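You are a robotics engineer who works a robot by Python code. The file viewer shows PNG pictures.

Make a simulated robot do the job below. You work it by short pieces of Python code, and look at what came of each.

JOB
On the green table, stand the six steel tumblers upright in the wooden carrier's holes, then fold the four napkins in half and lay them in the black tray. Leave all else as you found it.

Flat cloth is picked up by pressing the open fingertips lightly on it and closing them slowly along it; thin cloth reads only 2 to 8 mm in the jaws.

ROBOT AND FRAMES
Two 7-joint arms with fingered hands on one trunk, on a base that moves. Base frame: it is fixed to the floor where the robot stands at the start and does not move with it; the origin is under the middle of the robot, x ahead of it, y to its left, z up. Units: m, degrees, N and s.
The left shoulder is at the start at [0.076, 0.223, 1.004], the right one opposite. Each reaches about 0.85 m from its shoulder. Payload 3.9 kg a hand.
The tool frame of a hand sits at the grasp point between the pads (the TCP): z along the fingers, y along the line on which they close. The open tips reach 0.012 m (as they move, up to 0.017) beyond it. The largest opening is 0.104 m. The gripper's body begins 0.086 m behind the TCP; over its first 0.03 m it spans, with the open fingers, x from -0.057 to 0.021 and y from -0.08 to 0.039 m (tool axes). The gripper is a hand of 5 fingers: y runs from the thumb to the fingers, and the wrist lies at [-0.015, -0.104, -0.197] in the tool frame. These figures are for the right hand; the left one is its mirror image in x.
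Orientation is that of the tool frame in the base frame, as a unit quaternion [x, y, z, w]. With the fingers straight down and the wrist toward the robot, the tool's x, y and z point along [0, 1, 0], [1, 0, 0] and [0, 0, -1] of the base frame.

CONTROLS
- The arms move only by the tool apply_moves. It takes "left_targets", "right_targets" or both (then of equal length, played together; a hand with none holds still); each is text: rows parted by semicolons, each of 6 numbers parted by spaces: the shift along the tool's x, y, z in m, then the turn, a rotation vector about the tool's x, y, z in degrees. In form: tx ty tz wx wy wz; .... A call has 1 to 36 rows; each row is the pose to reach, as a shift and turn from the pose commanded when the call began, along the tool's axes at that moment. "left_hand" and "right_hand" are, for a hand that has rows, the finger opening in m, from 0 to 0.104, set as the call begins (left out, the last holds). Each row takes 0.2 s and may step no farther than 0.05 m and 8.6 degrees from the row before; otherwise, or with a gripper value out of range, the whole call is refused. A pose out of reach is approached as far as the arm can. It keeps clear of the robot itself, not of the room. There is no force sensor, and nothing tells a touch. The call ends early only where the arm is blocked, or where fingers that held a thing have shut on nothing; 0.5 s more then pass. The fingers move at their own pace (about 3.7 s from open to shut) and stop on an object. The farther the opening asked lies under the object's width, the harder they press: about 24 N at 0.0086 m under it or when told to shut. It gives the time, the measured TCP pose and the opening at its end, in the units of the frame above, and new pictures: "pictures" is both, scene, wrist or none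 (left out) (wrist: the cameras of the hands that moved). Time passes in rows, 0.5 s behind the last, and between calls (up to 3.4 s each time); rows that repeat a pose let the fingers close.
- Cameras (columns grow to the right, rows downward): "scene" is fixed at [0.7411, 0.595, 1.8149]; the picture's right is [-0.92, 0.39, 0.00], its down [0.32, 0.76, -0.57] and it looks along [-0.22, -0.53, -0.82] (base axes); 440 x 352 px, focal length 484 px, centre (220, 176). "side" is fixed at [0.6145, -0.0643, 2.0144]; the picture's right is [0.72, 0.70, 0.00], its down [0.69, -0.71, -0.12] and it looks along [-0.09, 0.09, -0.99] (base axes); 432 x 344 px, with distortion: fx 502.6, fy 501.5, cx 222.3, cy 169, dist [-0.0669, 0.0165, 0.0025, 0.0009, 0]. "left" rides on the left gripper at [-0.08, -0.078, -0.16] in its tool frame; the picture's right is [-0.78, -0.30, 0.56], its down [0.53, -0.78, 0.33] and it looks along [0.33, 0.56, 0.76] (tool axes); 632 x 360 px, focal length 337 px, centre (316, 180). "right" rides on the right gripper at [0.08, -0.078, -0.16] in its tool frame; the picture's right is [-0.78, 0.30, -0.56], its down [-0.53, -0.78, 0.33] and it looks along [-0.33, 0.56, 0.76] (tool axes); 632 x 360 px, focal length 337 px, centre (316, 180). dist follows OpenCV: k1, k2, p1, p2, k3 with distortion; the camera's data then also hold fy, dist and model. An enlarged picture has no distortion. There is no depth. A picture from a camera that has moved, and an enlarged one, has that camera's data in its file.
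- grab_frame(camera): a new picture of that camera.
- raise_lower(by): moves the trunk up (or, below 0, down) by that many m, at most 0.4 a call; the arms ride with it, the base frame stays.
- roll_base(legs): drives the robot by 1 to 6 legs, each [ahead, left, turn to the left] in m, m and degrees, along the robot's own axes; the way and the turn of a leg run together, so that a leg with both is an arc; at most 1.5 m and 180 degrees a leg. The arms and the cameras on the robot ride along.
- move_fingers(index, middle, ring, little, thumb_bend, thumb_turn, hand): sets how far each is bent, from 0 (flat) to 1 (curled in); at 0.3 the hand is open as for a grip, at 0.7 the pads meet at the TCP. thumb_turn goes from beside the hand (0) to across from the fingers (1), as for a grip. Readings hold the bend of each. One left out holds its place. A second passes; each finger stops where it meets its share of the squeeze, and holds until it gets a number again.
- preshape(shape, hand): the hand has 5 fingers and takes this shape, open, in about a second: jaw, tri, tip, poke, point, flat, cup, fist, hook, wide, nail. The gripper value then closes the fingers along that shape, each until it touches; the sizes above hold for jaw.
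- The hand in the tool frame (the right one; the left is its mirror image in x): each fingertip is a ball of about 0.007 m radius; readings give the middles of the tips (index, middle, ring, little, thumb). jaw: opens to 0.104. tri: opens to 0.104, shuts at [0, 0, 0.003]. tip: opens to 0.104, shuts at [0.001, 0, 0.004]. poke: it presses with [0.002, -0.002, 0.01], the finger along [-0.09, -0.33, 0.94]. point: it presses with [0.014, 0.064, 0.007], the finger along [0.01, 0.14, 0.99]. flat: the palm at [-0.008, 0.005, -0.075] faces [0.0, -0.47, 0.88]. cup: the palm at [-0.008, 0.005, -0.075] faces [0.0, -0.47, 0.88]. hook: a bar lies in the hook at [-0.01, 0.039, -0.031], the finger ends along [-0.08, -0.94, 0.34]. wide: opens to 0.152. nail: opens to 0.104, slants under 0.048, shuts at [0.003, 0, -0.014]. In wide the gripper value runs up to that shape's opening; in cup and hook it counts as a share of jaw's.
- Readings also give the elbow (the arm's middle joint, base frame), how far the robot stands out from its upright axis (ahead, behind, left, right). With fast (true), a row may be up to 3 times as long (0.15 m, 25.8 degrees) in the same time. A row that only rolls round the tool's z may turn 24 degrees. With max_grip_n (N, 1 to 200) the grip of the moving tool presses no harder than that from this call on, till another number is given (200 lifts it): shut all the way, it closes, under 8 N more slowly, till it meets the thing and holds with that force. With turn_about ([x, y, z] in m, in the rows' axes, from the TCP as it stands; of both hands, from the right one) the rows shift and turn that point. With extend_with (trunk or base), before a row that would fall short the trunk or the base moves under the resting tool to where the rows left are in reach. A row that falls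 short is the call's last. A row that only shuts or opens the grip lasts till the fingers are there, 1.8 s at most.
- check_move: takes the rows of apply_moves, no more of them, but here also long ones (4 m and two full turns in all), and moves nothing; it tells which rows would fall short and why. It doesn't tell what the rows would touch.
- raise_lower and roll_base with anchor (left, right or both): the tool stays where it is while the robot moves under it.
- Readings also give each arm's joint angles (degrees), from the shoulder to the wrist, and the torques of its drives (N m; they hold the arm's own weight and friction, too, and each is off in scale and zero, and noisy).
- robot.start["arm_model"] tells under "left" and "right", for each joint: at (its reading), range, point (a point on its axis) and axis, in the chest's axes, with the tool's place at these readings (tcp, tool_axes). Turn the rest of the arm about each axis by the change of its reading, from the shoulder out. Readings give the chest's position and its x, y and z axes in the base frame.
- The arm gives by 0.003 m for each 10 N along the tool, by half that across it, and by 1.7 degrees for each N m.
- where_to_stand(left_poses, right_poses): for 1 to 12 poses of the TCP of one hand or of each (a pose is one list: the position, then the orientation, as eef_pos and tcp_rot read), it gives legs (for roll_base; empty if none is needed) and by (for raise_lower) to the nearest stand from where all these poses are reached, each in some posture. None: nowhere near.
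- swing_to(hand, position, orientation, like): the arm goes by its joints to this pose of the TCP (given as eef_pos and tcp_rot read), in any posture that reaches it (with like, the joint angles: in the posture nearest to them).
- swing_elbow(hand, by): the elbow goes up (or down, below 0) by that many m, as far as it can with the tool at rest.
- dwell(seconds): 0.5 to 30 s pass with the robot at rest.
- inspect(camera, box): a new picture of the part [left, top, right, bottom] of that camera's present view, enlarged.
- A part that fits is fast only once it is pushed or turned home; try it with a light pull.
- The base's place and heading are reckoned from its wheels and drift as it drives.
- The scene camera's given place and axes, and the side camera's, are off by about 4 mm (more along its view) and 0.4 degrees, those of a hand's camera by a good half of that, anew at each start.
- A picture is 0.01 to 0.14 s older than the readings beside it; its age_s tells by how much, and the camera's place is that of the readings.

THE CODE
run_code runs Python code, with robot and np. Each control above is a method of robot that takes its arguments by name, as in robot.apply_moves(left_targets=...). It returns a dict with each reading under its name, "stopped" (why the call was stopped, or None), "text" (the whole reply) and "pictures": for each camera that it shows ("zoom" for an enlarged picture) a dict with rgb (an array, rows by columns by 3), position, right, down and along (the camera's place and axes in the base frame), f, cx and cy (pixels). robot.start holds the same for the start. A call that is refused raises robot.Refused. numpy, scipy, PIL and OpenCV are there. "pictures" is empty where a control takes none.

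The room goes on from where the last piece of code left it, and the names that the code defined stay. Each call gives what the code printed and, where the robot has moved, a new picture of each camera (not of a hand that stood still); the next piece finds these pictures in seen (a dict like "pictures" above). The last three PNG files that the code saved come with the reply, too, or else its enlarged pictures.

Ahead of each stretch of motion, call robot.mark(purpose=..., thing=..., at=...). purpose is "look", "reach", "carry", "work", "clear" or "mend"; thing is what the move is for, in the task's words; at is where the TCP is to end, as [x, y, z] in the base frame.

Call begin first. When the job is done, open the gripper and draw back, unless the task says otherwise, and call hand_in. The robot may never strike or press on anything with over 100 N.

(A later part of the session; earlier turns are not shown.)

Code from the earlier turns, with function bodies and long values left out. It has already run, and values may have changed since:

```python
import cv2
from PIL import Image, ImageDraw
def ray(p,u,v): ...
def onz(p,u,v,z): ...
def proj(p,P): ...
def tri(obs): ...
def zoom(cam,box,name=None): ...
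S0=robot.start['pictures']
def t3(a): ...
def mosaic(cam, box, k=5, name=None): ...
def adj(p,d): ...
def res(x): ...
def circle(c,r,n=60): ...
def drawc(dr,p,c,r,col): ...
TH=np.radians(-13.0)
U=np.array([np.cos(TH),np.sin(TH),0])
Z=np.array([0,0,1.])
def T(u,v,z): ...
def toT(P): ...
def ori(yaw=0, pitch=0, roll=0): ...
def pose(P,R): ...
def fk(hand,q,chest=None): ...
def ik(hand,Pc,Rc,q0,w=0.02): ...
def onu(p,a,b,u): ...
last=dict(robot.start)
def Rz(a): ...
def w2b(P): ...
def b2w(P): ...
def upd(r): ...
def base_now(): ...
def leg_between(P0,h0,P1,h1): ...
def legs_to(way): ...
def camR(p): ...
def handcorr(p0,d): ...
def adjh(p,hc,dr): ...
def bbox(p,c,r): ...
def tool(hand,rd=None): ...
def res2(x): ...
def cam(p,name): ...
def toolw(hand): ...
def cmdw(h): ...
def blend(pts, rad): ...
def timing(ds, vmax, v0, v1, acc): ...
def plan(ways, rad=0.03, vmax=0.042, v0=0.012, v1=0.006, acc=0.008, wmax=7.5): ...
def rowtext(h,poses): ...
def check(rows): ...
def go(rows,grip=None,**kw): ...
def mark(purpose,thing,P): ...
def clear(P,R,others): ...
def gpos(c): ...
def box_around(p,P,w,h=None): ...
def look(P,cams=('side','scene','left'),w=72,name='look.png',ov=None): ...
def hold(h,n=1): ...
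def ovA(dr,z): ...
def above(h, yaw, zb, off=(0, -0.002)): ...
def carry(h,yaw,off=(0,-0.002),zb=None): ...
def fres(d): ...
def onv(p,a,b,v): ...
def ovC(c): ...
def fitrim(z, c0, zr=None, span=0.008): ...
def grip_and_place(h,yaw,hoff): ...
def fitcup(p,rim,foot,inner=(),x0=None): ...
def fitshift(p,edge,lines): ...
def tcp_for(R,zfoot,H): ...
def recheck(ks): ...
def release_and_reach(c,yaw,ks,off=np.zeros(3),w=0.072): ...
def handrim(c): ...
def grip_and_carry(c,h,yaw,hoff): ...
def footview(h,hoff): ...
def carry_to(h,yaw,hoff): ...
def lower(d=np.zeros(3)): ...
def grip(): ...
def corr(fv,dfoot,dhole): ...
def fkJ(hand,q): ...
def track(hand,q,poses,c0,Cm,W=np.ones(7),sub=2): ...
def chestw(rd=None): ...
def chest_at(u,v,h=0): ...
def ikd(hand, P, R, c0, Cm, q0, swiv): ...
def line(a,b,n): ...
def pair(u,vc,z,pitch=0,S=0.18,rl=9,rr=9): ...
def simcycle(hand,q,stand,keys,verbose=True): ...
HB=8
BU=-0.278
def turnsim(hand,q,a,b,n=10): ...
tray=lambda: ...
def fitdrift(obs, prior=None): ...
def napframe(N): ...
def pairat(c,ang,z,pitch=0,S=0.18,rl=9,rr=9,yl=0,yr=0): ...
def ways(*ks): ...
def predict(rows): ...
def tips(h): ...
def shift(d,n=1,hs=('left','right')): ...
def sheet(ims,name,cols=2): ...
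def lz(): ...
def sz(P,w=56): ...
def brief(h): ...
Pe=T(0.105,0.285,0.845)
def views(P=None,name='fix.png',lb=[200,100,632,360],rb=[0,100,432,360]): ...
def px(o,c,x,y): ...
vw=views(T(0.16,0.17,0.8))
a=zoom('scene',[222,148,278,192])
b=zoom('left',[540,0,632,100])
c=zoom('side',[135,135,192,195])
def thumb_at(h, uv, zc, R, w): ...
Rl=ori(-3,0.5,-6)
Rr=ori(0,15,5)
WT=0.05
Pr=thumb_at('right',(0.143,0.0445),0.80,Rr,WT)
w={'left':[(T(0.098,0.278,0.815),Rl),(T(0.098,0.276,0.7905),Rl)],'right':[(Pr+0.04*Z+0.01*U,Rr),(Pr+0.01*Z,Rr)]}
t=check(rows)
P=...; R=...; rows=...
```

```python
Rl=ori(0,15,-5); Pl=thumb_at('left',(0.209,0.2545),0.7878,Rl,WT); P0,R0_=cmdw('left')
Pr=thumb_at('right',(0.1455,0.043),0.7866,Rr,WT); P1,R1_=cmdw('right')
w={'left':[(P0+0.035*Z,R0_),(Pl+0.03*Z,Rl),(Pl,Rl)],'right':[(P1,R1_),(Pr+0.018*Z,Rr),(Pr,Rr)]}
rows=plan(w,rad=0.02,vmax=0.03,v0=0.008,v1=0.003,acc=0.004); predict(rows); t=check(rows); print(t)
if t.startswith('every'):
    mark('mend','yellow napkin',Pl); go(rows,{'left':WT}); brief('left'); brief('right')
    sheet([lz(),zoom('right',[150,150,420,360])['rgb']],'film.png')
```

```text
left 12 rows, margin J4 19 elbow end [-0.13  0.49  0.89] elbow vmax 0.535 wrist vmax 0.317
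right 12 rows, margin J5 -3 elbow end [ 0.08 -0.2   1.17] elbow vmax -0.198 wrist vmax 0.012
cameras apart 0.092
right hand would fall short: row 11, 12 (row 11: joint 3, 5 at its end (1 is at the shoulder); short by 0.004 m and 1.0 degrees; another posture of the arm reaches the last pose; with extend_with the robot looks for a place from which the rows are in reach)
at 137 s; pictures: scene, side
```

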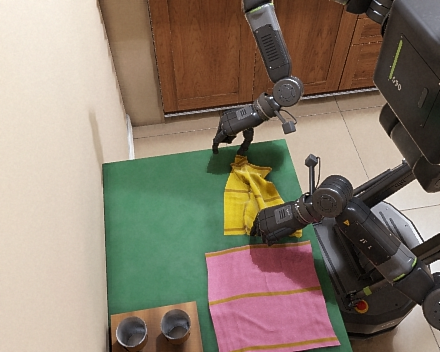

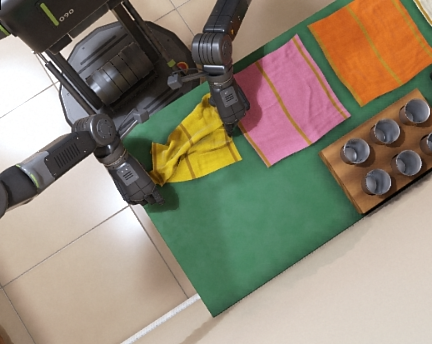

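```python
Rr=ori(14,12,5); Pr=thumb_at('right',(0.1455,0.043),0.7866,Rr,WT)
w={'left':[(P0+0.035*Z,R0_),(Pl+0.03*Z,Rl),(Pl,Rl)],'right':[(P1*0.5+0.5*(Pr+0.025*Z),ori(7,13.5,5)),(Pr+0.018*Z,Rr),(Pr,Rr)]}
rows=plan(w,rad=0.02,vmax=0.03,v0=0.008,v1=0.003,acc=0.004); predict(rows); t=check(rows); print(t)
if t.startswith('every'):
    mark('mend','yellow napkin',Pl); go(rows,{'left':WT}); brief('left'); brief('right')
    sheet([lz(),zoom('right',[150,150,420,360])['rgb']],'film.png')
```

```text
left 12 rows, margin J4 19 elbow end [-0.13  0.49  0.89] elbow vmax 0.535 wrist vmax 0.317
right 12 rows, margin J5 -10 elbow end [ 0.07 -0.22  1.19] elbow vmax -0.202 wrist vmax 0.012
cameras apart 0.105
right hand would fall short: row 4, 5, 6, 7, 8, 9, 10, 11, 12 (row 4: joint 3, 5 at its end (1 is at the shoulder); short by 0.005 m and 6.0 degrees; another posture of the arm reaches the last pose; with extend_with the robot looks for a place from which the rows are in reach)
at 137 s; pictures: scene, side
```

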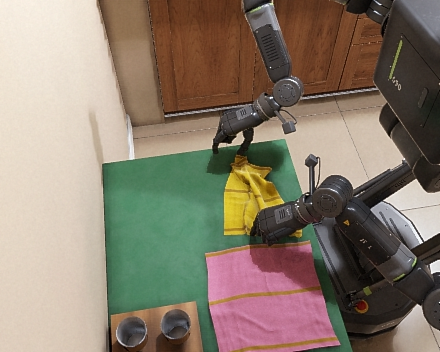

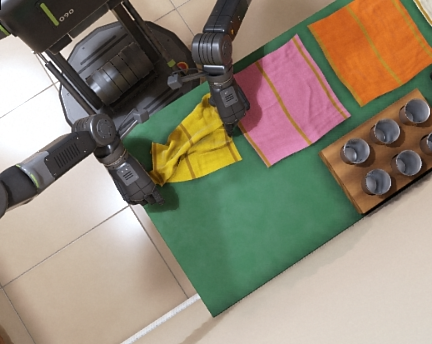

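```python
c0_,Cm_=chestw(); Pb,hb=base_now(); now=[*toT(Pb)[:2],np.degrees(hb-TH)]
qn=np.array(last['right_joint angles']); print(qn)
Pf=T(0.20,0.0,0.90); Rf=ori(0,12,5)
qa=track('right',qn,line(toolw('right'),(Pf,Rf),8),c0_,Cm_)[-1][0]; print('lifted',np.round(qa))
for sw in (45,65):
    qb,e,W=ikd('right',Pf,Rf,c0_,Cm_,np.array([50,30,-50,110,10,-90,110.]),sw); print(sw,np.round(qb),e,toT(W[3]))
    q=simcycle('right',qb,now,[('press',{'right':(Pr,ori(0,15,5))}),('drag',{'right':(Pr+0.24*U,ori(0,15,5))}),('pick',pair(0.27,0.152,0.79)),('lift',pair(0.2,0.152,0.94,10))])
    q=simcycle('right',q,(BU,0.69,HB),tray()+[('orange',pair(0.148,0.722,0.79)),('lift',pair(0.16,0.74,0.94,10)),('white',pair(0.148,0.985,0.79,0,0.17,0,18))])
    for t in np.linspace(0,1,9):
        P,R,pts,_=fkJ('right',qa+(qb-qa)*t); print('   ',np.round(toT(Cm_@P+c0_),2),end='')
    print()
```

```text
[ 107.1   29.8 -141.5  128.8 -164.1   75.2  -42.3]
lifted [ 126.   41. -145.  131. -151.   60.  -56.]
45 [ 31.  37. -30. 131.  15. -93.  52.] 1.594436429147036e-13 [-0.0647 -0.2577  0.9076]
  press    [ 20.  30. -43. 125.  -7. -81.  60.] margin J4 13 elbow [-0.11 -0.23  0.86] vmax -0.234
  drag     [ 49.  18. -40.  72.   9. -56.  45.] margin J4 23 elbow [ 0.02 -0.15  0.92] vmax -0.153
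  pick     [ 37.  25. -38. 101.  18. -80.  50.] margin J6 35 elbow [-0.03 -0.19  0.89] vmax -0.159
  lift     [  43.   27.  -35.  129.   17. -104.   56.] margin J6 11 elbow [-0.01 -0.2   0.91] vmax -0.198
  corner   [  53.   -2.  -57.  106.   -3. -105.   66.] margin J6 9 elbow [0.03 0.53 0.93] vmax 0.533
  far      [ 75. -12. -47.  38.   8. -59.  54.] margin J2 11 elbow [0.07 0.59 1.05] vmax 0.594
  near     [ 52.  -3. -60.  64. -22. -58.  78.] margin J2 13 elbow [0.02 0.54 0.92] vmax 0.585
  back     [ 51.  -2. -56.  92. -10. -87.  65.] margin J2 21 elbow [0.02 0.54 0.92] vmax 0.537
  orange   [ 25.  31. -43. 126.  10. -90.  63.] margin J4 18 elbow [-0.08  0.33  0.87] vmax 0.516
  lift     [  42.   23.  -41.  136.   13. -112.   61.] margin J6 3 elbow [-0.    0.38  0.91] vmax 0.384
  white    [ 38.  -6. -60.  92.  -3. -86.  76.] margin J6 5 elbow [-0.04  0.55  0.87] vmax 0.550
    [ 0.2 -0.   0.9]    [0.09 0.12 0.88]    [0.01 0.22 0.95]    [-0.01  0.27  1.06]    [0.06 0.26 1.16]    [0.16 0.21 1.18]    [0.24 0.13 1.12]    [0.25 0.06 1.01]    [0.2 0.  0.9]
65 [ 46.  50. -50. 131.  22. -87.  70.] 5.07515103032331e-06 [-0.0353 -0.3079  0.9843]
  press    [ 36.  41. -62. 125.  -2. -82.  77.] margin J4 13 elbow [-0.06 -0.27  0.92] vmax -0.272
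  drag     [ 57.  25. -59.  72.  16. -53.  59.] margin J4 23 elbow [ 0.04 -0.18  0.96] vmax -0.184
  pick     [ 49.  35. -57. 101.  27. -74.  65.] margin J6 41 elbow [ 0.   -0.24  0.95] vmax -0.191
  lift     [ 57.  39. -53. 129.  28. -97.  73.] margin J4 15 elbow [ 0.02 -0.26  0.98] vmax -0.241
  corner   [  65.    4.  -68.  106.   10. -104.   81.] margin J6 11 elbow [0.07 0.51 0.98] vmax 0.505
  far      [ 80.  -9. -61.  38.  20. -58.  60.] margin J2 14 elbow [0.08 0.58 1.07] vmax 0.582
  near     [ 60.   0. -74.  64. -13. -61.  89.] margin J2 16 elbow [0.05 0.53 0.96] vmax 0.571
  back     [ 62.   4. -69.  92.   2. -88.  78.] margin J2 24 elbow [0.06 0.51 0.97] vmax 0.522
  orange   [ 41.  41. -62. 126.  17. -86.  80.] margin J4 18 elbow [-0.03  0.3   0.93] vmax 0.489
  lift     [  56.   34.  -56.  136.   24. -106.   78.] margin J4 8 elbow [0.03 0.33 0.97] vmax 0.335
  white    [ 49.  -1. -72.  92.   8. -86.  90.] margin J6 9 elbow [0.01 0.53 0.91] vmax 0.530
    [ 0.2 -0.   0.9]    [0.1  0.1  0.88]    [0.03 0.19 0.93]    [0.03 0.24 1.02]    [0.09 0.24 1.1 ]    [0.17 0.2  1.11]    [0.23 0.13 1.07]    [0.25 0.06 0.98]    [0.2 0.  0.9]
at 137 s; pictures: none, as the robot has not moved
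```

```python
WTr=0.066; Rr=ori(-4,8,7); Pr=thumb_at('right',(0.1455,0.043),0.7866,Rr,WTr)
w={'left':[(P0+0.035*Z,R0_),(Pl+0.03*Z,Rl),(Pl,Rl)],'right':[(P1*0.5+0.5*(Pr+0.025*Z),ori(-2,11,6)),(Pr+0.018*Z,Rr),(Pr,Rr)]}
rows=plan(w,rad=0.02,vmax=0.03,v0=0.008,v1=0.003,acc=0.004); predict(rows); t=check(rows); print(t)
if t.startswith('every'):
    mark('mend','yellow napkin',Pl); go(rows,{'left':WT,'right':WTr}); brief('left'); brief('right')
    sheet([lz(),zoom('right',[150,150,420,360])['rgb']],'film.png')
```

```text
left 12 rows, margin J4 19 elbow end [-0.13  0.49  0.89] elbow vmax 0.535 wrist vmax 0.317
right 12 rows, margin J5 -0 elbow end [ 0.08 -0.21  1.18] elbow vmax -0.202 wrist vmax 0.012
cameras apart 0.08
every row is in reach
STOPPED: stopped in row 6 (left hand): the held thing left the tool; the commanded pose is now the measured one
  command reset
left 12 rows; at [0.1661 0.2682 0.8271] off [-68.7  29.7  28.5] deg 8.8 w 0.0577 q [35.6, 29.0, -46.6, 118.7, 17.7, -81.2, 48.1] elbow [-0.144  0.518  0.898]
  command reset
right 12 rows; at [0.1818 0.0418 0.8177] off [-2.8  2.6 23. ] deg 2.0 w 0.064 q [104.7, 34.6, -135.6, 125.8, -157.9, 70.5, -48.7] elbow [ 0.071 -0.226  1.179]
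["left joints allow a turn about the tool's z of: [230.0, -50.0]", "right joints allow a turn about the tool's z of: [290.0, -10.0]", 'stopped in row 6 (left hand): the held thing left the tool; the commanded pose is now the measured one']
   index [0.2011 0.2672 0.8274] thumb [0.1321 0.2681 0.82  ] tq [14.28, 0.34, 4.4, 6.79]
   index [0.2211 0.0408 0.8202] thumb [0.1433 0.0433 0.8085] tq [13.57, -1.18, 4.41, 1.65]
at 138 s; pictures: scene, right, left, side, film.png
```

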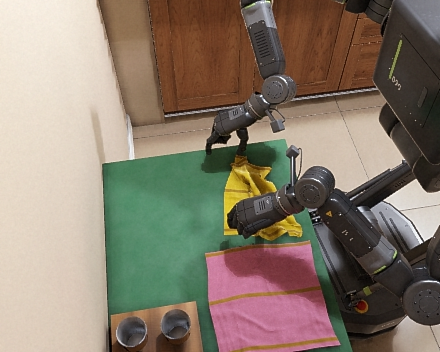

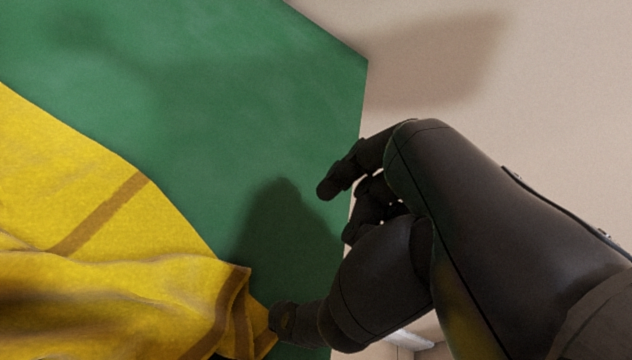

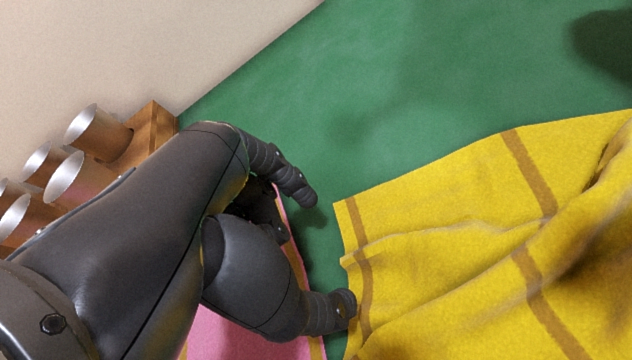

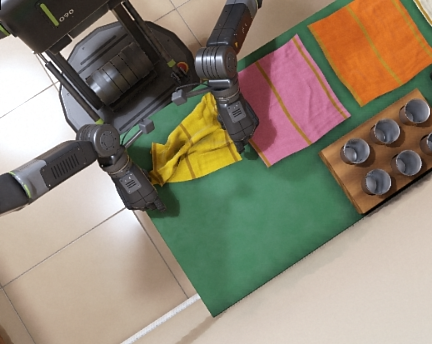

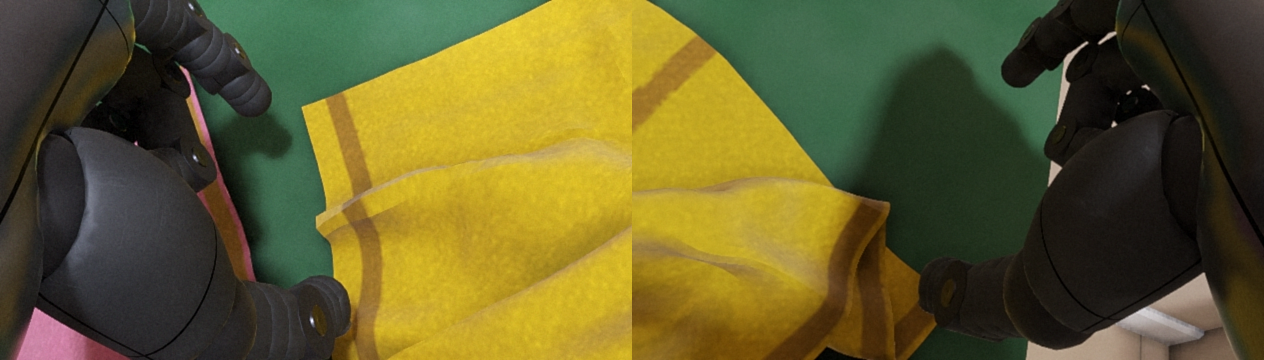

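```python
print('FL',toT(onz(cam(zoom('left',[225,150,455,330]),'left'),302,106,0.784)))
Pl=thumb_at('left',(0.209,0.2555),0.7878,Rl,WT); Pr=thumb_at('right',(0.145,0.0438),0.7872,Rr,WTr)
w={'left':[(Pl+0.027*Z,Rl),(Pl,Rl)],'right':[(Pr+0.016*Z,Rr),(Pr,Rr)]}
rows=plan(w,rad=0.015,vmax=0.03,v0=0.008,v1=0.003,acc=0.004); t=check(rows); print(t)
if t.startswith('every'):
    go(rows,{'left':WT}); brief('left'); brief('right')
    sheet([lz(),zoom('right',[150,150,420,360])['rgb']],'film.png')
```

```text
FL [0.2205 0.2655 0.784 ]
every row is in reach
left 8 rows; at [0.2391 0.2552 0.8013] off [-0.8 -0.4  2.7] deg 0.32 w 0.049 q [36.5, 22.8, -48.7, 103.9, 6.9, -66.6, 48.5] elbow [-0.128  0.487  0.889]
right 8 rows; at [0.1844 0.0403 0.7978] off [-0.3 -0.3  2.5] deg 0.49 w 0.0651 q [96.9, 38.4, -129.0, 122.6, -158.9, 69.9, -54.5] elbow [ 0.065 -0.243  1.143]
["left joints allow a turn about the tool's z of: [210.0, -100.0]", "right joints allow a turn about the tool's z of: [290.0, -10.0]"]
   index [0.2706 0.2553 0.805 ] thumb [0.2091 0.2554 0.7903] tq [13.89, -0.01, 3.46, 5.98]
   index [0.2238 0.0388 0.799 ] thumb [0.1449 0.0419 0.7896] tq [11.82, -0.6, 3.63, 2.17]
at 141 s; pictures: scene, right, left, side, film.png
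```

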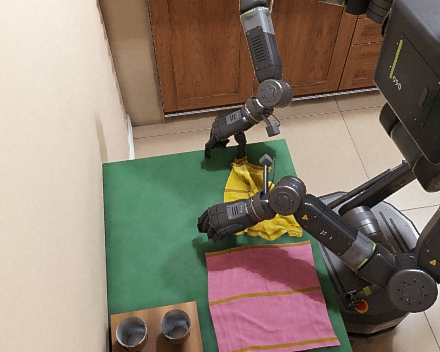

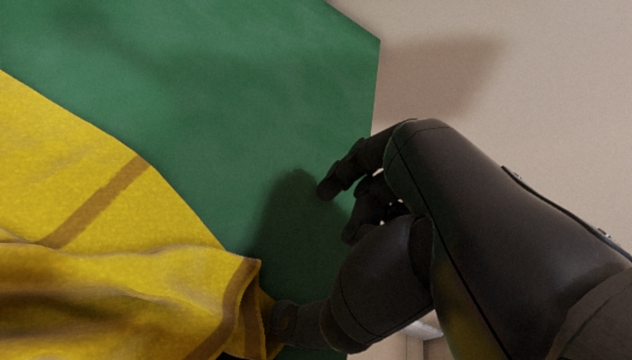

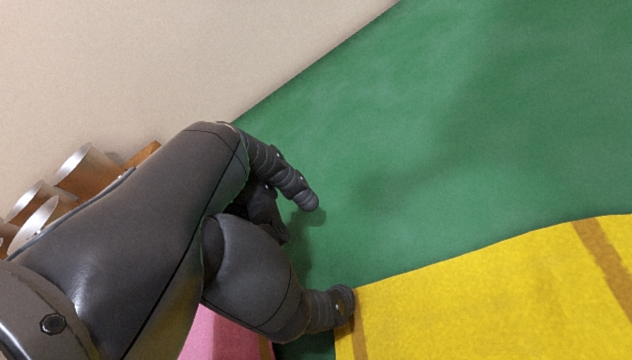

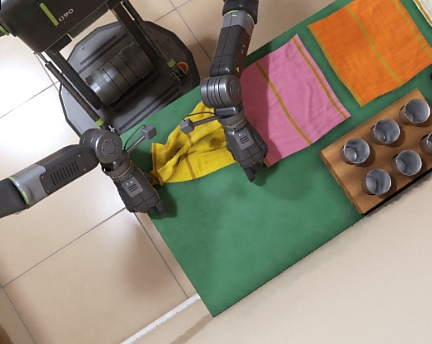

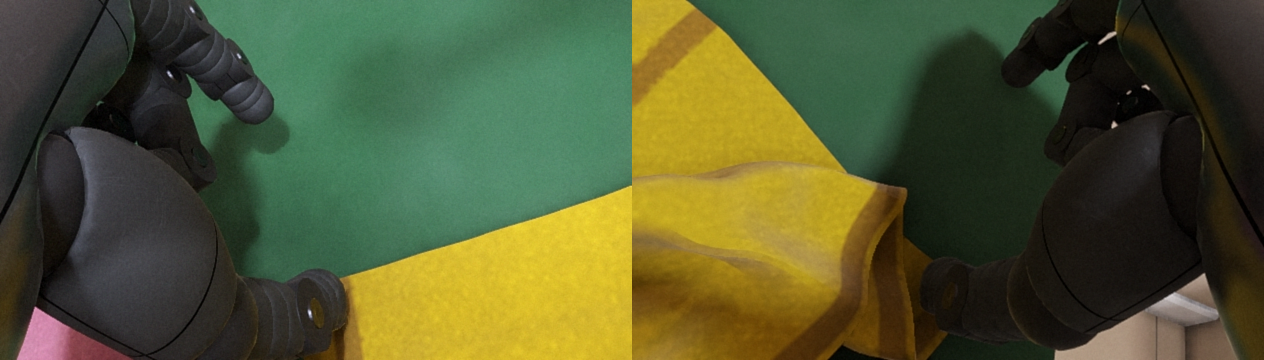

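```python
def thumbs(ul,vl,ur,vr,zl=0.7884,zr=0.7877): return {'left':(thumb_at('left',(ul,vl),zl,Rl,WT),Rl),'right':(thumb_at('right',(ur,vr),zr,Rr,WTr),Rr)}
rows=plan(ways(thumbs(0.213,0.256,0.20,0.034),thumbs(0.26,0.258,0.26,0.031)),rad=0.02,vmax=0.012,v0=0.004,v1=0.005,acc=0.003); predict(rows); t=check(rows); print(t)
if t.startswith('every'):
    mark('mend','yellow napkin',rows['left'][-1][0]); go(rows); brief('left'); brief('right')
vw=views(T(0.18,0.15,0.8))
```

```text
left 12 rows, margin J4 41 elbow end [-0.1   0.47  0.9 ] elbow vmax 0.486 wrist vmax 0.290
right 12 rows, margin J5 5 elbow end [ 0.07 -0.23  1.15] elbow vmax -0.228 wrist vmax 0.010
cameras apart 0.081
every row is in reach
left 12 rows; at [0.2897 0.2578 0.8008] off [-1.1 -0.1  1.6] deg 0.3 w 0.0479 q [42.0, 18.8, -48.0, 92.3, 10.1, -61.9, 44.9] elbow [-0.098  0.47   0.901]
right 12 rows; at [0.2981 0.0277 0.7975] off [-1.6  0.1  1.7] deg 0.63 w 0.0658 q [96.3, 37.5, -124.3, 100.5, -149.9, 52.5, -69.0] elbow [ 0.068 -0.238  1.141]
["left joints allow a turn about the tool's z of: [140.0, -140.0]", "right joints allow a turn about the tool's z of: [300.0, -80.0]"]
   index [0.3212 0.2579 0.8045] thumb [0.261  0.2573 0.7904] tq [16.55, 0.08, 5.43, 6.87]
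   index [0.3375 0.0262 0.7985] thumb [0.2572 0.0306 0.7888] tq [15.58, -0.76, 5.16, -0.77]
at 144 s; pictures: scene, right, left, side, fix.png
```

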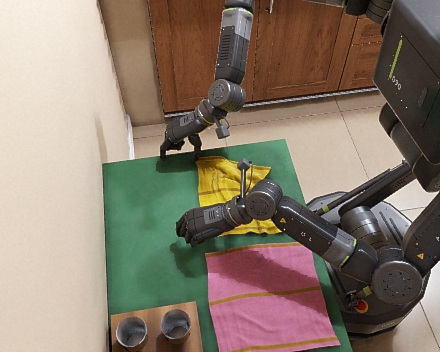

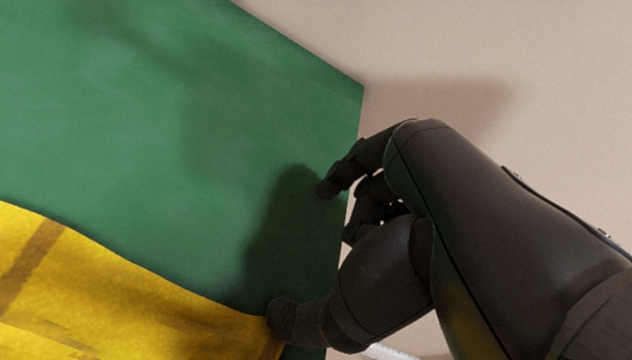

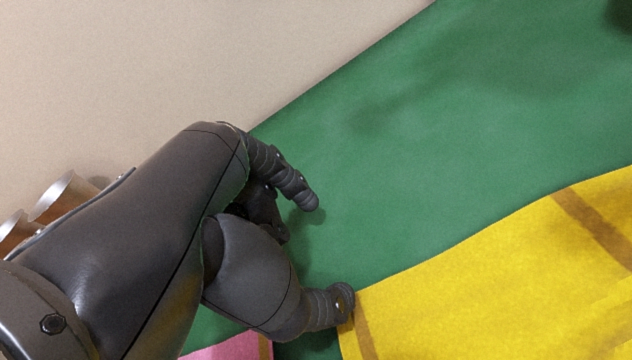

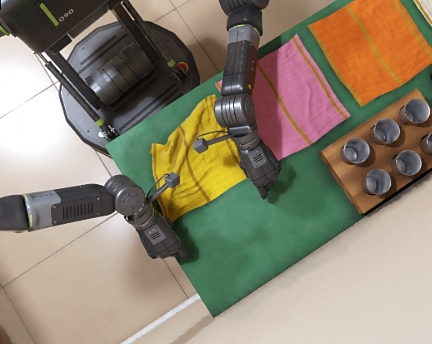

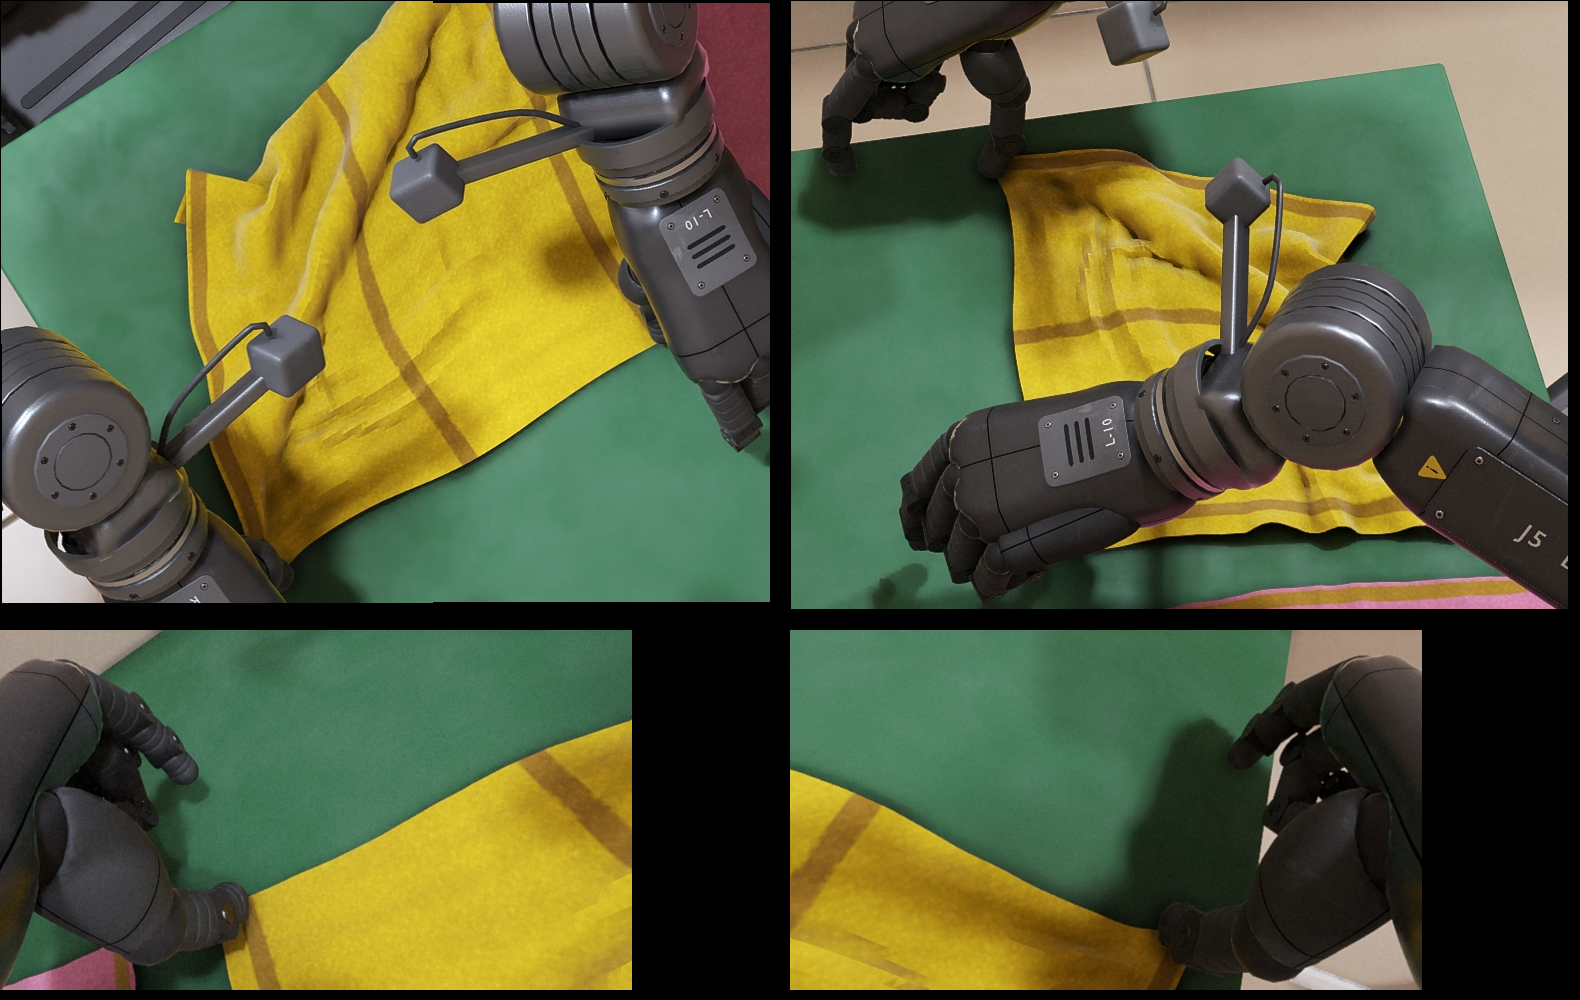

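```python
rows=plan(ways(thumbs(0.385,0.255,0.385,0.026)),vmax=0.02,v0=0.006,v1=0.005,acc=0.004); predict(rows); t=check(rows); print(t)
if t.startswith('every'):
    mark('mend','yellow napkin',rows['left'][-1][0]); go(rows); brief('left'); brief('right')
vw=views(T(0.24,0.15,0.8))
```

```text
left 9 rows, margin J2 28 elbow end [-0.02  0.4   0.96] elbow vmax 0.465 wrist vmax 0.290
right 9 rows, margin J5 14 elbow end [ 0.09 -0.17  1.13] elbow vmax -0.172 wrist vmax -0.002
cameras apart 0.097
every row is in reach
left 9 rows; at [0.4149 0.2556 0.8004] off [-0.7  0.6  1.2] deg 0.43 w 0.0497 q [58.6, 5.2, -48.5, 53.0, 18.2, -45.0, 34.9] elbow [-0.018  0.403  0.962]
right 9 rows; at [0.4241 0.0233 0.7977] off [-0.5  0.5  1.9] deg 0.59 w 0.0661 q [92.9, 26.6, -122.2, 66.8, -130.4, 35.0, -90.8] elbow [ 0.09  -0.18   1.125]
["left joints allow a turn about the tool's z of: [50.0, -60.0]", "right joints allow a turn about the tool's z of: [70.0, -20.0]"]
   index [0.4464 0.2557 0.804 ] thumb [0.3842 0.2556 0.789 ] tq [21.87, -1.59, 3.28, 7.16]
   index [0.4635 0.0218 0.7988] thumb [0.3841 0.0299 0.7897] tq [16.99, 0.58, 4.43, -1.72]
at 146 s; pictures: scene, right, left, side, fix.png
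```

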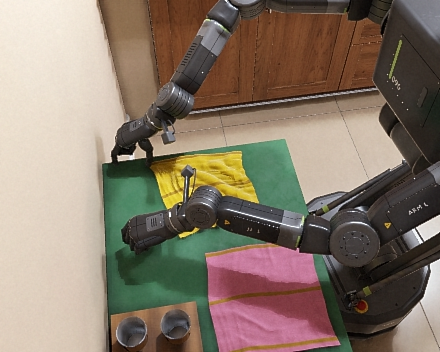

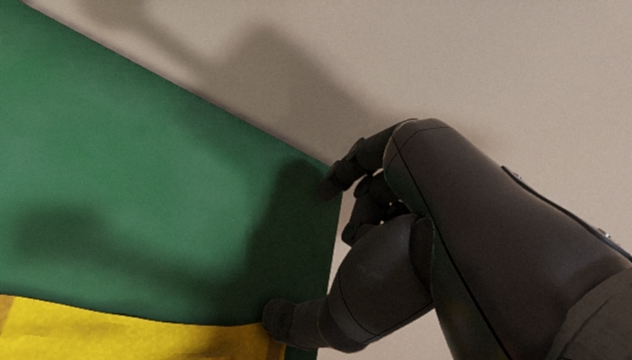

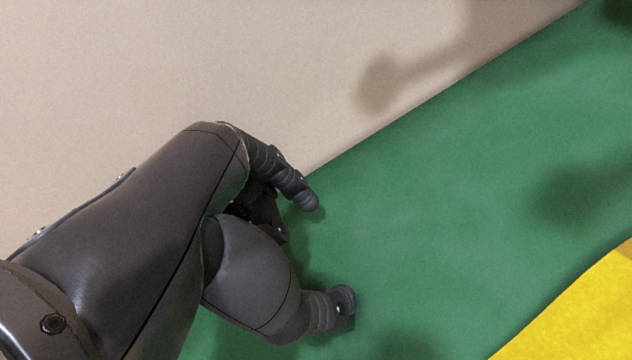

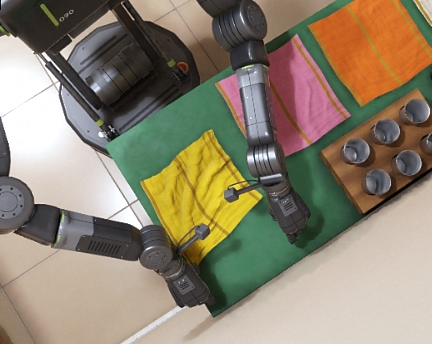

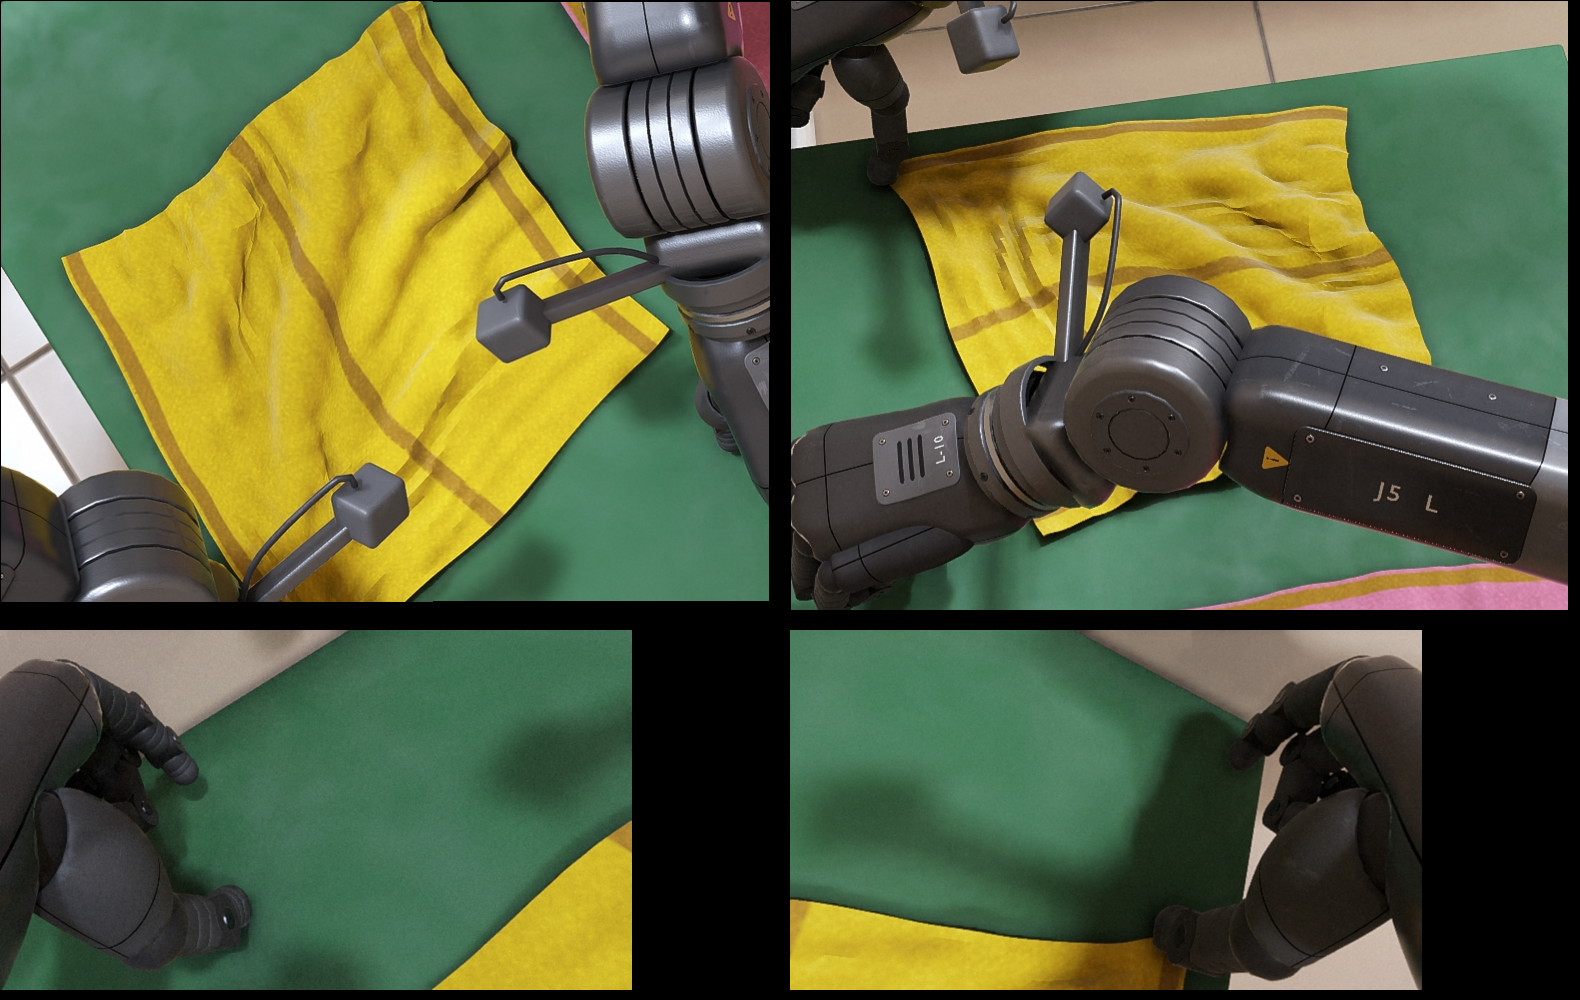

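```python
k1=cam(mosaic('side',[130,120,275,280],k=6,name='k1.png'),'side')
print('FR edge pts',toT(onz(*px(vw,'right',1140,940),0.784)),toT(onz(*px(vw,'right',1185,985),0.784)),toT(onz(*px(vw,'scene',891,187),0.784)),toT(onz(*px(vw,'scene',905,158),0.784)))
```

```text
FR edge pts [0.3764 0.0409 0.784 ] [0.3673 0.0202 0.784 ] [0.3793 0.037  0.784 ] [0.3703 0.0191 0.784 ]
at 146 s; pictures: k1.png
```

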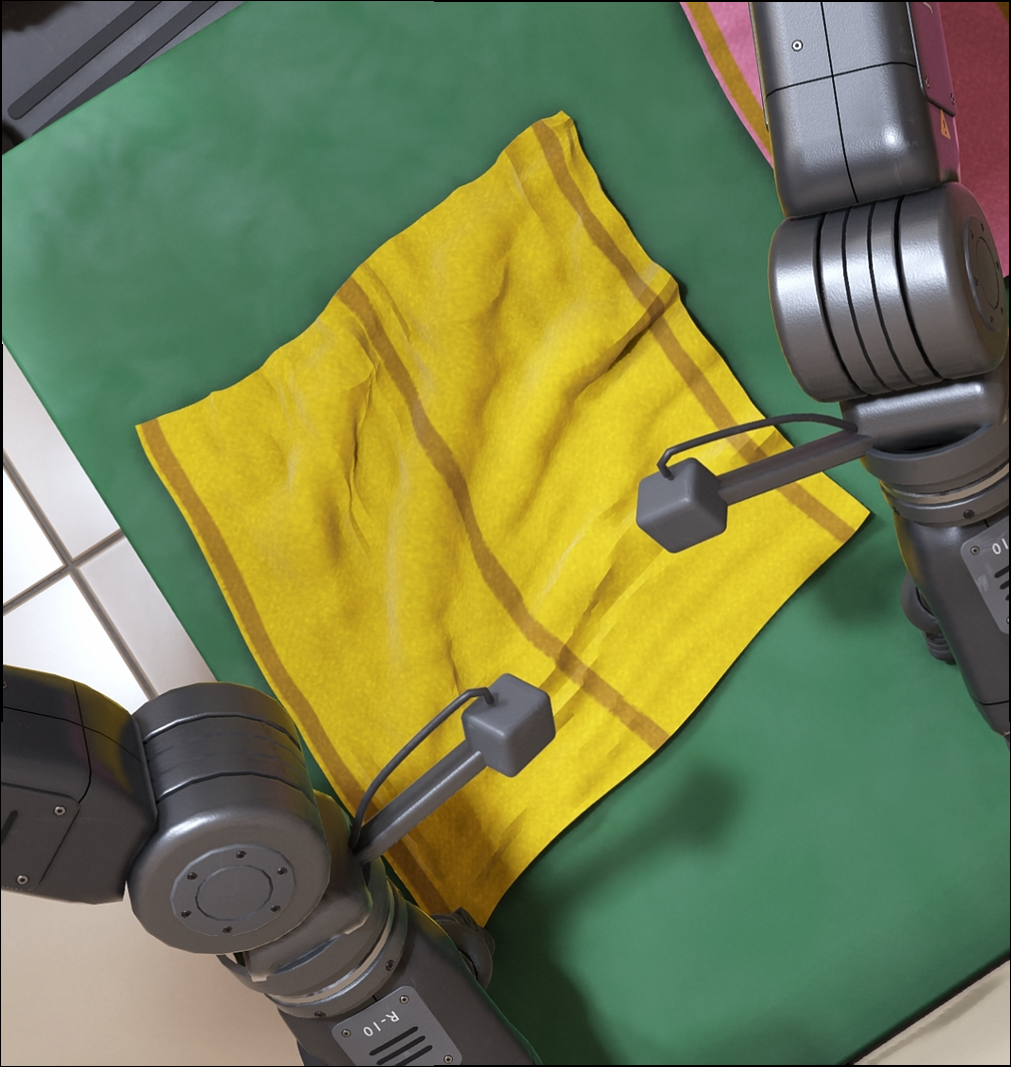

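```python
N={k:toT(onz(k1,*uv,0.7845))[:2] for k,uv in {'NR':(135,425),'NL':(563,110),'FL':(872,514)}.items()}; N['FR']=np.array([0.386,0.018]); print(N)
def edge_grip(a,b,inward,inset=0.025,mid=None):
    d=(b-a)/np.linalg.norm(b-a); n=np.array([-d[1],d[0]])*inward; m=(a+b)/2 if mid is None else mid
    return m+inset*n,np.degrees(np.arctan2(d[1],d[0]))
gl,yl=edge_grip(N['NL'],N['FL'],-1,mid=toT(onz(k1,703,324,0.7845))[:2]); gr,yr=edge_grip(N['NR'],N['FR'],1,mid=toT(onz(k1,282,703,0.7845))[:2]); print(gl,yl,gr,yr,np.linalg.norm(gl-gr),(N['NR']+N['FR'])/2)
ZP={'left':0.7910,'right':0.7905}
Rl=ori(yl,0.8,-6); Rr=ori(yr,0.8,8); P0,R0_=cmdw('left'); P1,R1_=cmdw('right')
w={'left':[(P0+0.03*Z,R0_),(T(*gl,0.83),Rl),(T(*gl,ZP['left']),Rl)],'right':[(P1+0.03*Z,R1_),(T(*gr,0.83),Rr),(T(*gr,ZP['right']),Rr)]}
rows=plan(w,rad=0.022,vmax=0.035,v0=0.008,v1=0.003,acc=0.005); predict(rows); t=check(rows); print(t)
if t.startswith('every'):
    mark('reach','yellow napkin',T(*gl,0.791)); go(rows,{'left':0.052,'right':0.058}); brief('left'); brief('right')
def rz(): return zoom('right',[177,150,407,330])['rgb']
film=[lz(),rz()]; sheet(film,'film.png')
```

```text
{'NR': array([0.1294, 0.0257]), 'NL': array([0.1147, 0.2444]), 'FL': array([0.3249, 0.259 ]), 'FR': array([0.386, 0.018])}
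[0.2233 0.2191] 3.9806858043605615 [0.259  0.0408] -1.714004342046478 0.18184864740607123 [0.2577 0.0218]
left 13 rows, margin J2 28 elbow end [-0.09  0.45  0.9 ] elbow vmax 0.451 wrist vmax 0.287
right 13 rows, margin J5 21 elbow end [ 0.07 -0.24  1.14] elbow vmax -0.180 wrist vmax 0.002
cameras apart 0.055
every row is in reach
left 13 rows; at [0.2228 0.2187 0.7931] off [-0.6 -0.3  2.1] deg 0.21 w 0.0508 q [41.9, 15.6, -50.3, 98.6, 15.1, -81.1, 50.7] elbow [-0.093  0.451  0.897]
right 13 rows; at [0.2589 0.041  0.7929] off [0.  0.2 2.4] deg 0.35 w 0.057 q [96.0, 38.8, -122.5, 104.8, -143.1, 52.4, -73.0] elbow [ 0.064 -0.244  1.141]
["left joints allow a turn about the tool's z of: [160.0, -70.0]", "right joints allow a turn about the tool's z of: [300.0, -70.0]"]
   index [0.2558 0.2209 0.7898] thumb [0.1904 0.2165 0.7894] tq [15.8, 0.13, 3.67, 5.78]
   index [0.2952 0.0403 0.7896] thumb [0.2218 0.0421 0.7894] tq [13.59, -1.32, 4.32, 0.48]
at 149 s; pictures: scene, right, left, side, film.png
```

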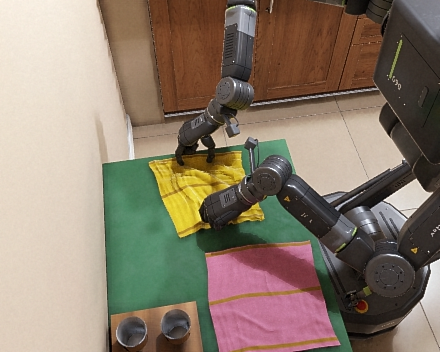

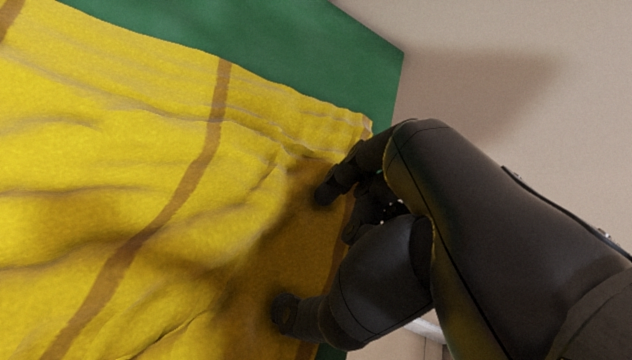

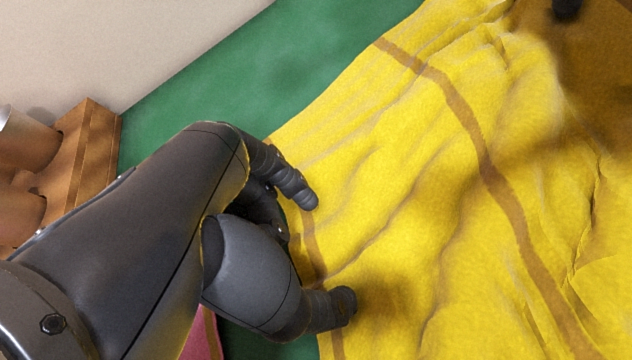

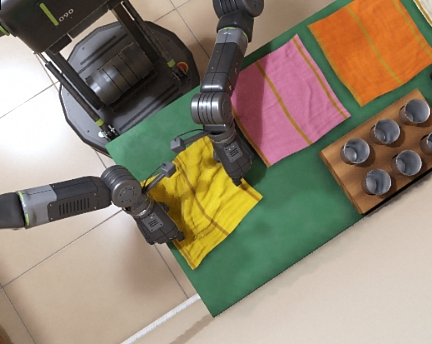

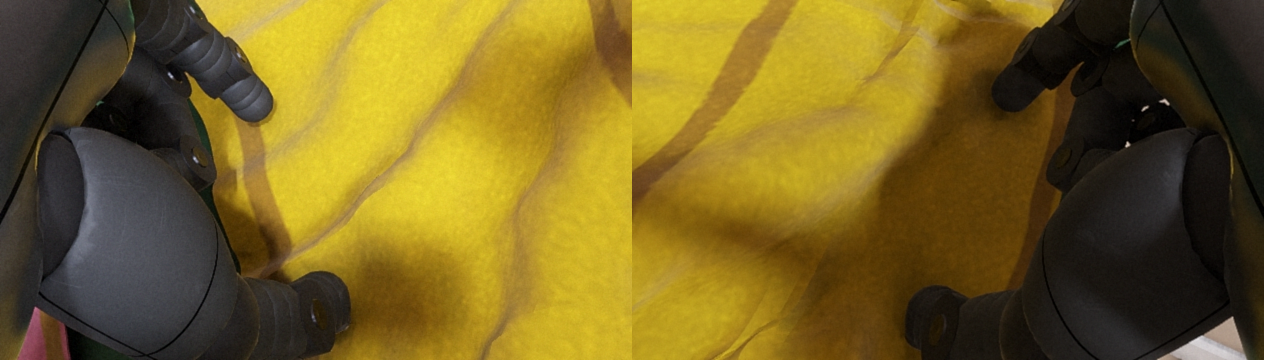

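```python
def pinch(thing,n=20,dz=0.0005,hs=('left','right')):
    mark('work',thing,cmdw(hs[0])[0]); rw={h:[(cmdw(h)[0]+dz*Z,cmdw(h)[1])]*n for h in hs}
    t0=last['time']; go(rw,{h:0.0 for h in hs},max_grip_n=6)
    for h in hs: brief(h)
    print('took',last['time']-t0)
def tuckview(): sheet([zoom('left',[255,185,415,305])['rgb'],zoom('right',[217,185,377,305])['rgb']],'film.png')
pinch('yellow napkin'); tuckview()
```

```text
STOPPED: stopped in row 1 (right hand): the held thing left the tool; the commanded pose is now the measured one
  command reset
left 20 rows; at [0.2224 0.2183 0.7933] off [-1.1 -0.6  1.8] deg 0.21 w 0.0 q [41.9, 15.5, -50.3, 98.8, 15.1, -81.3, 50.7] elbow [-0.093  0.451  0.897]
  command reset
right 20 rows; at [0.259  0.0408 0.7927] off [0.  0.  1.7] deg 0.27 w 0.0042 q [96.1, 38.8, -122.5, 104.8, -143.1, 52.5, -73.1] elbow [ 0.064 -0.244  1.141]
["left joints allow a turn about the tool's z of: [160.0, -70.0]", "right joints allow a turn about the tool's z of: [300.0, -70.0]", 'stopped in row 1 (right hand): the held thing left the tool; the commanded pose is now the measured one']
   index [0.2163 0.2153 0.7928] thumb [0.2067 0.2169 0.7914] tq [15.69, -0.75, 4.23, 6.53]
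   index [0.257  0.0431 0.7899] thumb [0.2416 0.0413 0.7907] tq [14.92, -0.34, 5.69, 0.44]
took 3.200000000000017
at 153 s; pictures: scene, right, left, side, film.png
```

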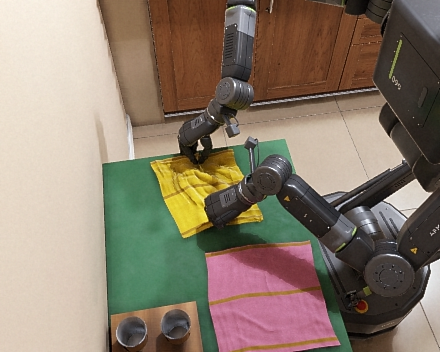

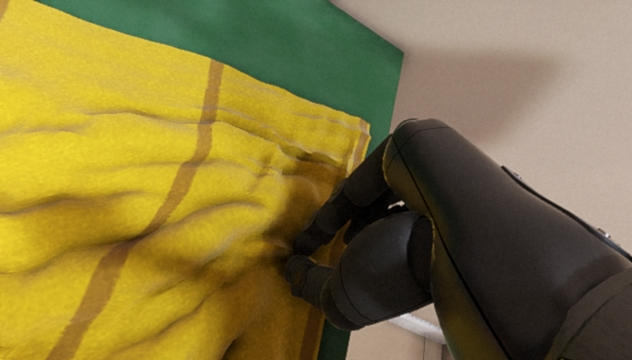

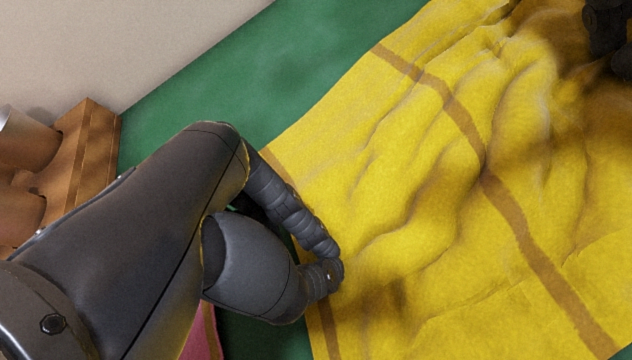

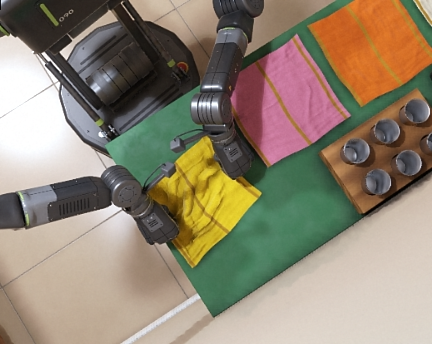

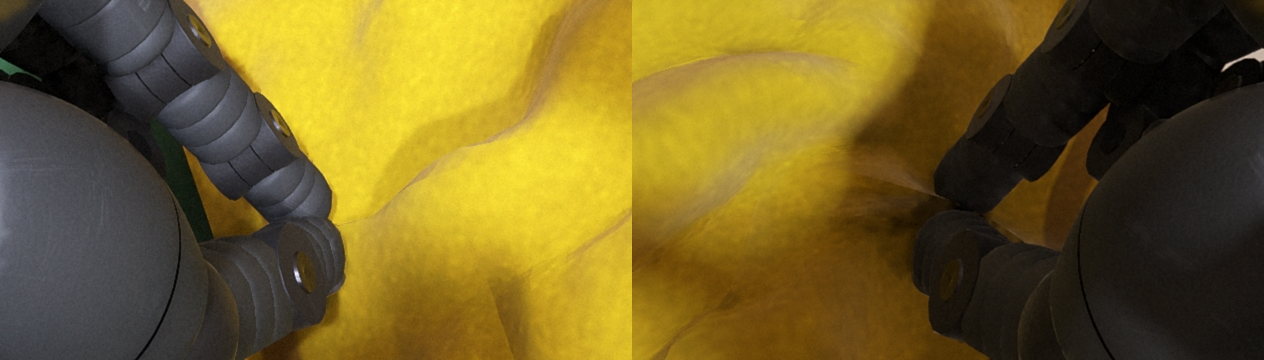

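```python
za=cam(zoom('left',[200,120,470,360]),'left'); zb=cam(zoom('right',[162,120,432,360]),'right')
gl2=gl+0.013*np.array([-np.sin(np.radians(yl)),np.cos(np.radians(yl))]); gr2=gr+np.array([-0.004,-0.012])
w={'left':[(T(*gl,0.803),Rl),(T(*gl2,0.803),Rl)],'right':[(T(*gr,0.803),Rr),(T(*gr2,0.803),Rr)]}
rows={h:[w[h][0]]+line(w[h][0],w[h][1],9) for h in w}
mark('mend','yellow napkin',T(*gl2,0.79)); go(rows,{'left':0.066,'right':0.072}); brief('left'); brief('right')
def ovtips(h,z):
    im=Image.fromarray(z['rgb']); dr=ImageDraw.Draw(im)
    for t in tips(h)[[0,4]]: drawc(dr,z,T(t[0],t[1],0.783),0.004,'red')
    return im
za=cam(zoom('left',[200,150,470,360]),'left'); zb=cam(zoom('right',[162,150,432,360]),'right')
sheet([ovtips('left',za),ovtips('right',zb)],'film.png')
```

```text
left 10 rows; at [0.2232 0.2325 0.8025] off [ 0.8  0.3 -0.5] deg 0.22 w 0.0686 q [42.2, 17.3, -48.8, 100.4, 16.7, -82.0, 49.6] elbow [-0.095  0.461  0.9  ]
right 10 rows; at [0.2552 0.0287 0.8035] off [ 0.2 -0.1  0.5] deg 0.35 w 0.0724 q [97.6, 41.5, -122.7, 107.4, -142.7, 52.8, -74.3] elbow [ 0.057 -0.258  1.147]
["left joints allow a turn about the tool's z of: [160.0, -60.0]", "right joints allow a turn about the tool's z of: [300.0, -50.0]"]
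   index [0.263  0.2352 0.799 ] thumb [0.1815 0.2297 0.7987] tq [16.85, -0.83, 4.54, 7.27]
   index [0.2984 0.0281 0.8003] thumb [0.2111 0.0306 0.7997] tq [15.2, -0.43, 5.81, 0.62]
at 155 s; pictures: scene, right, left, side, film.png
```

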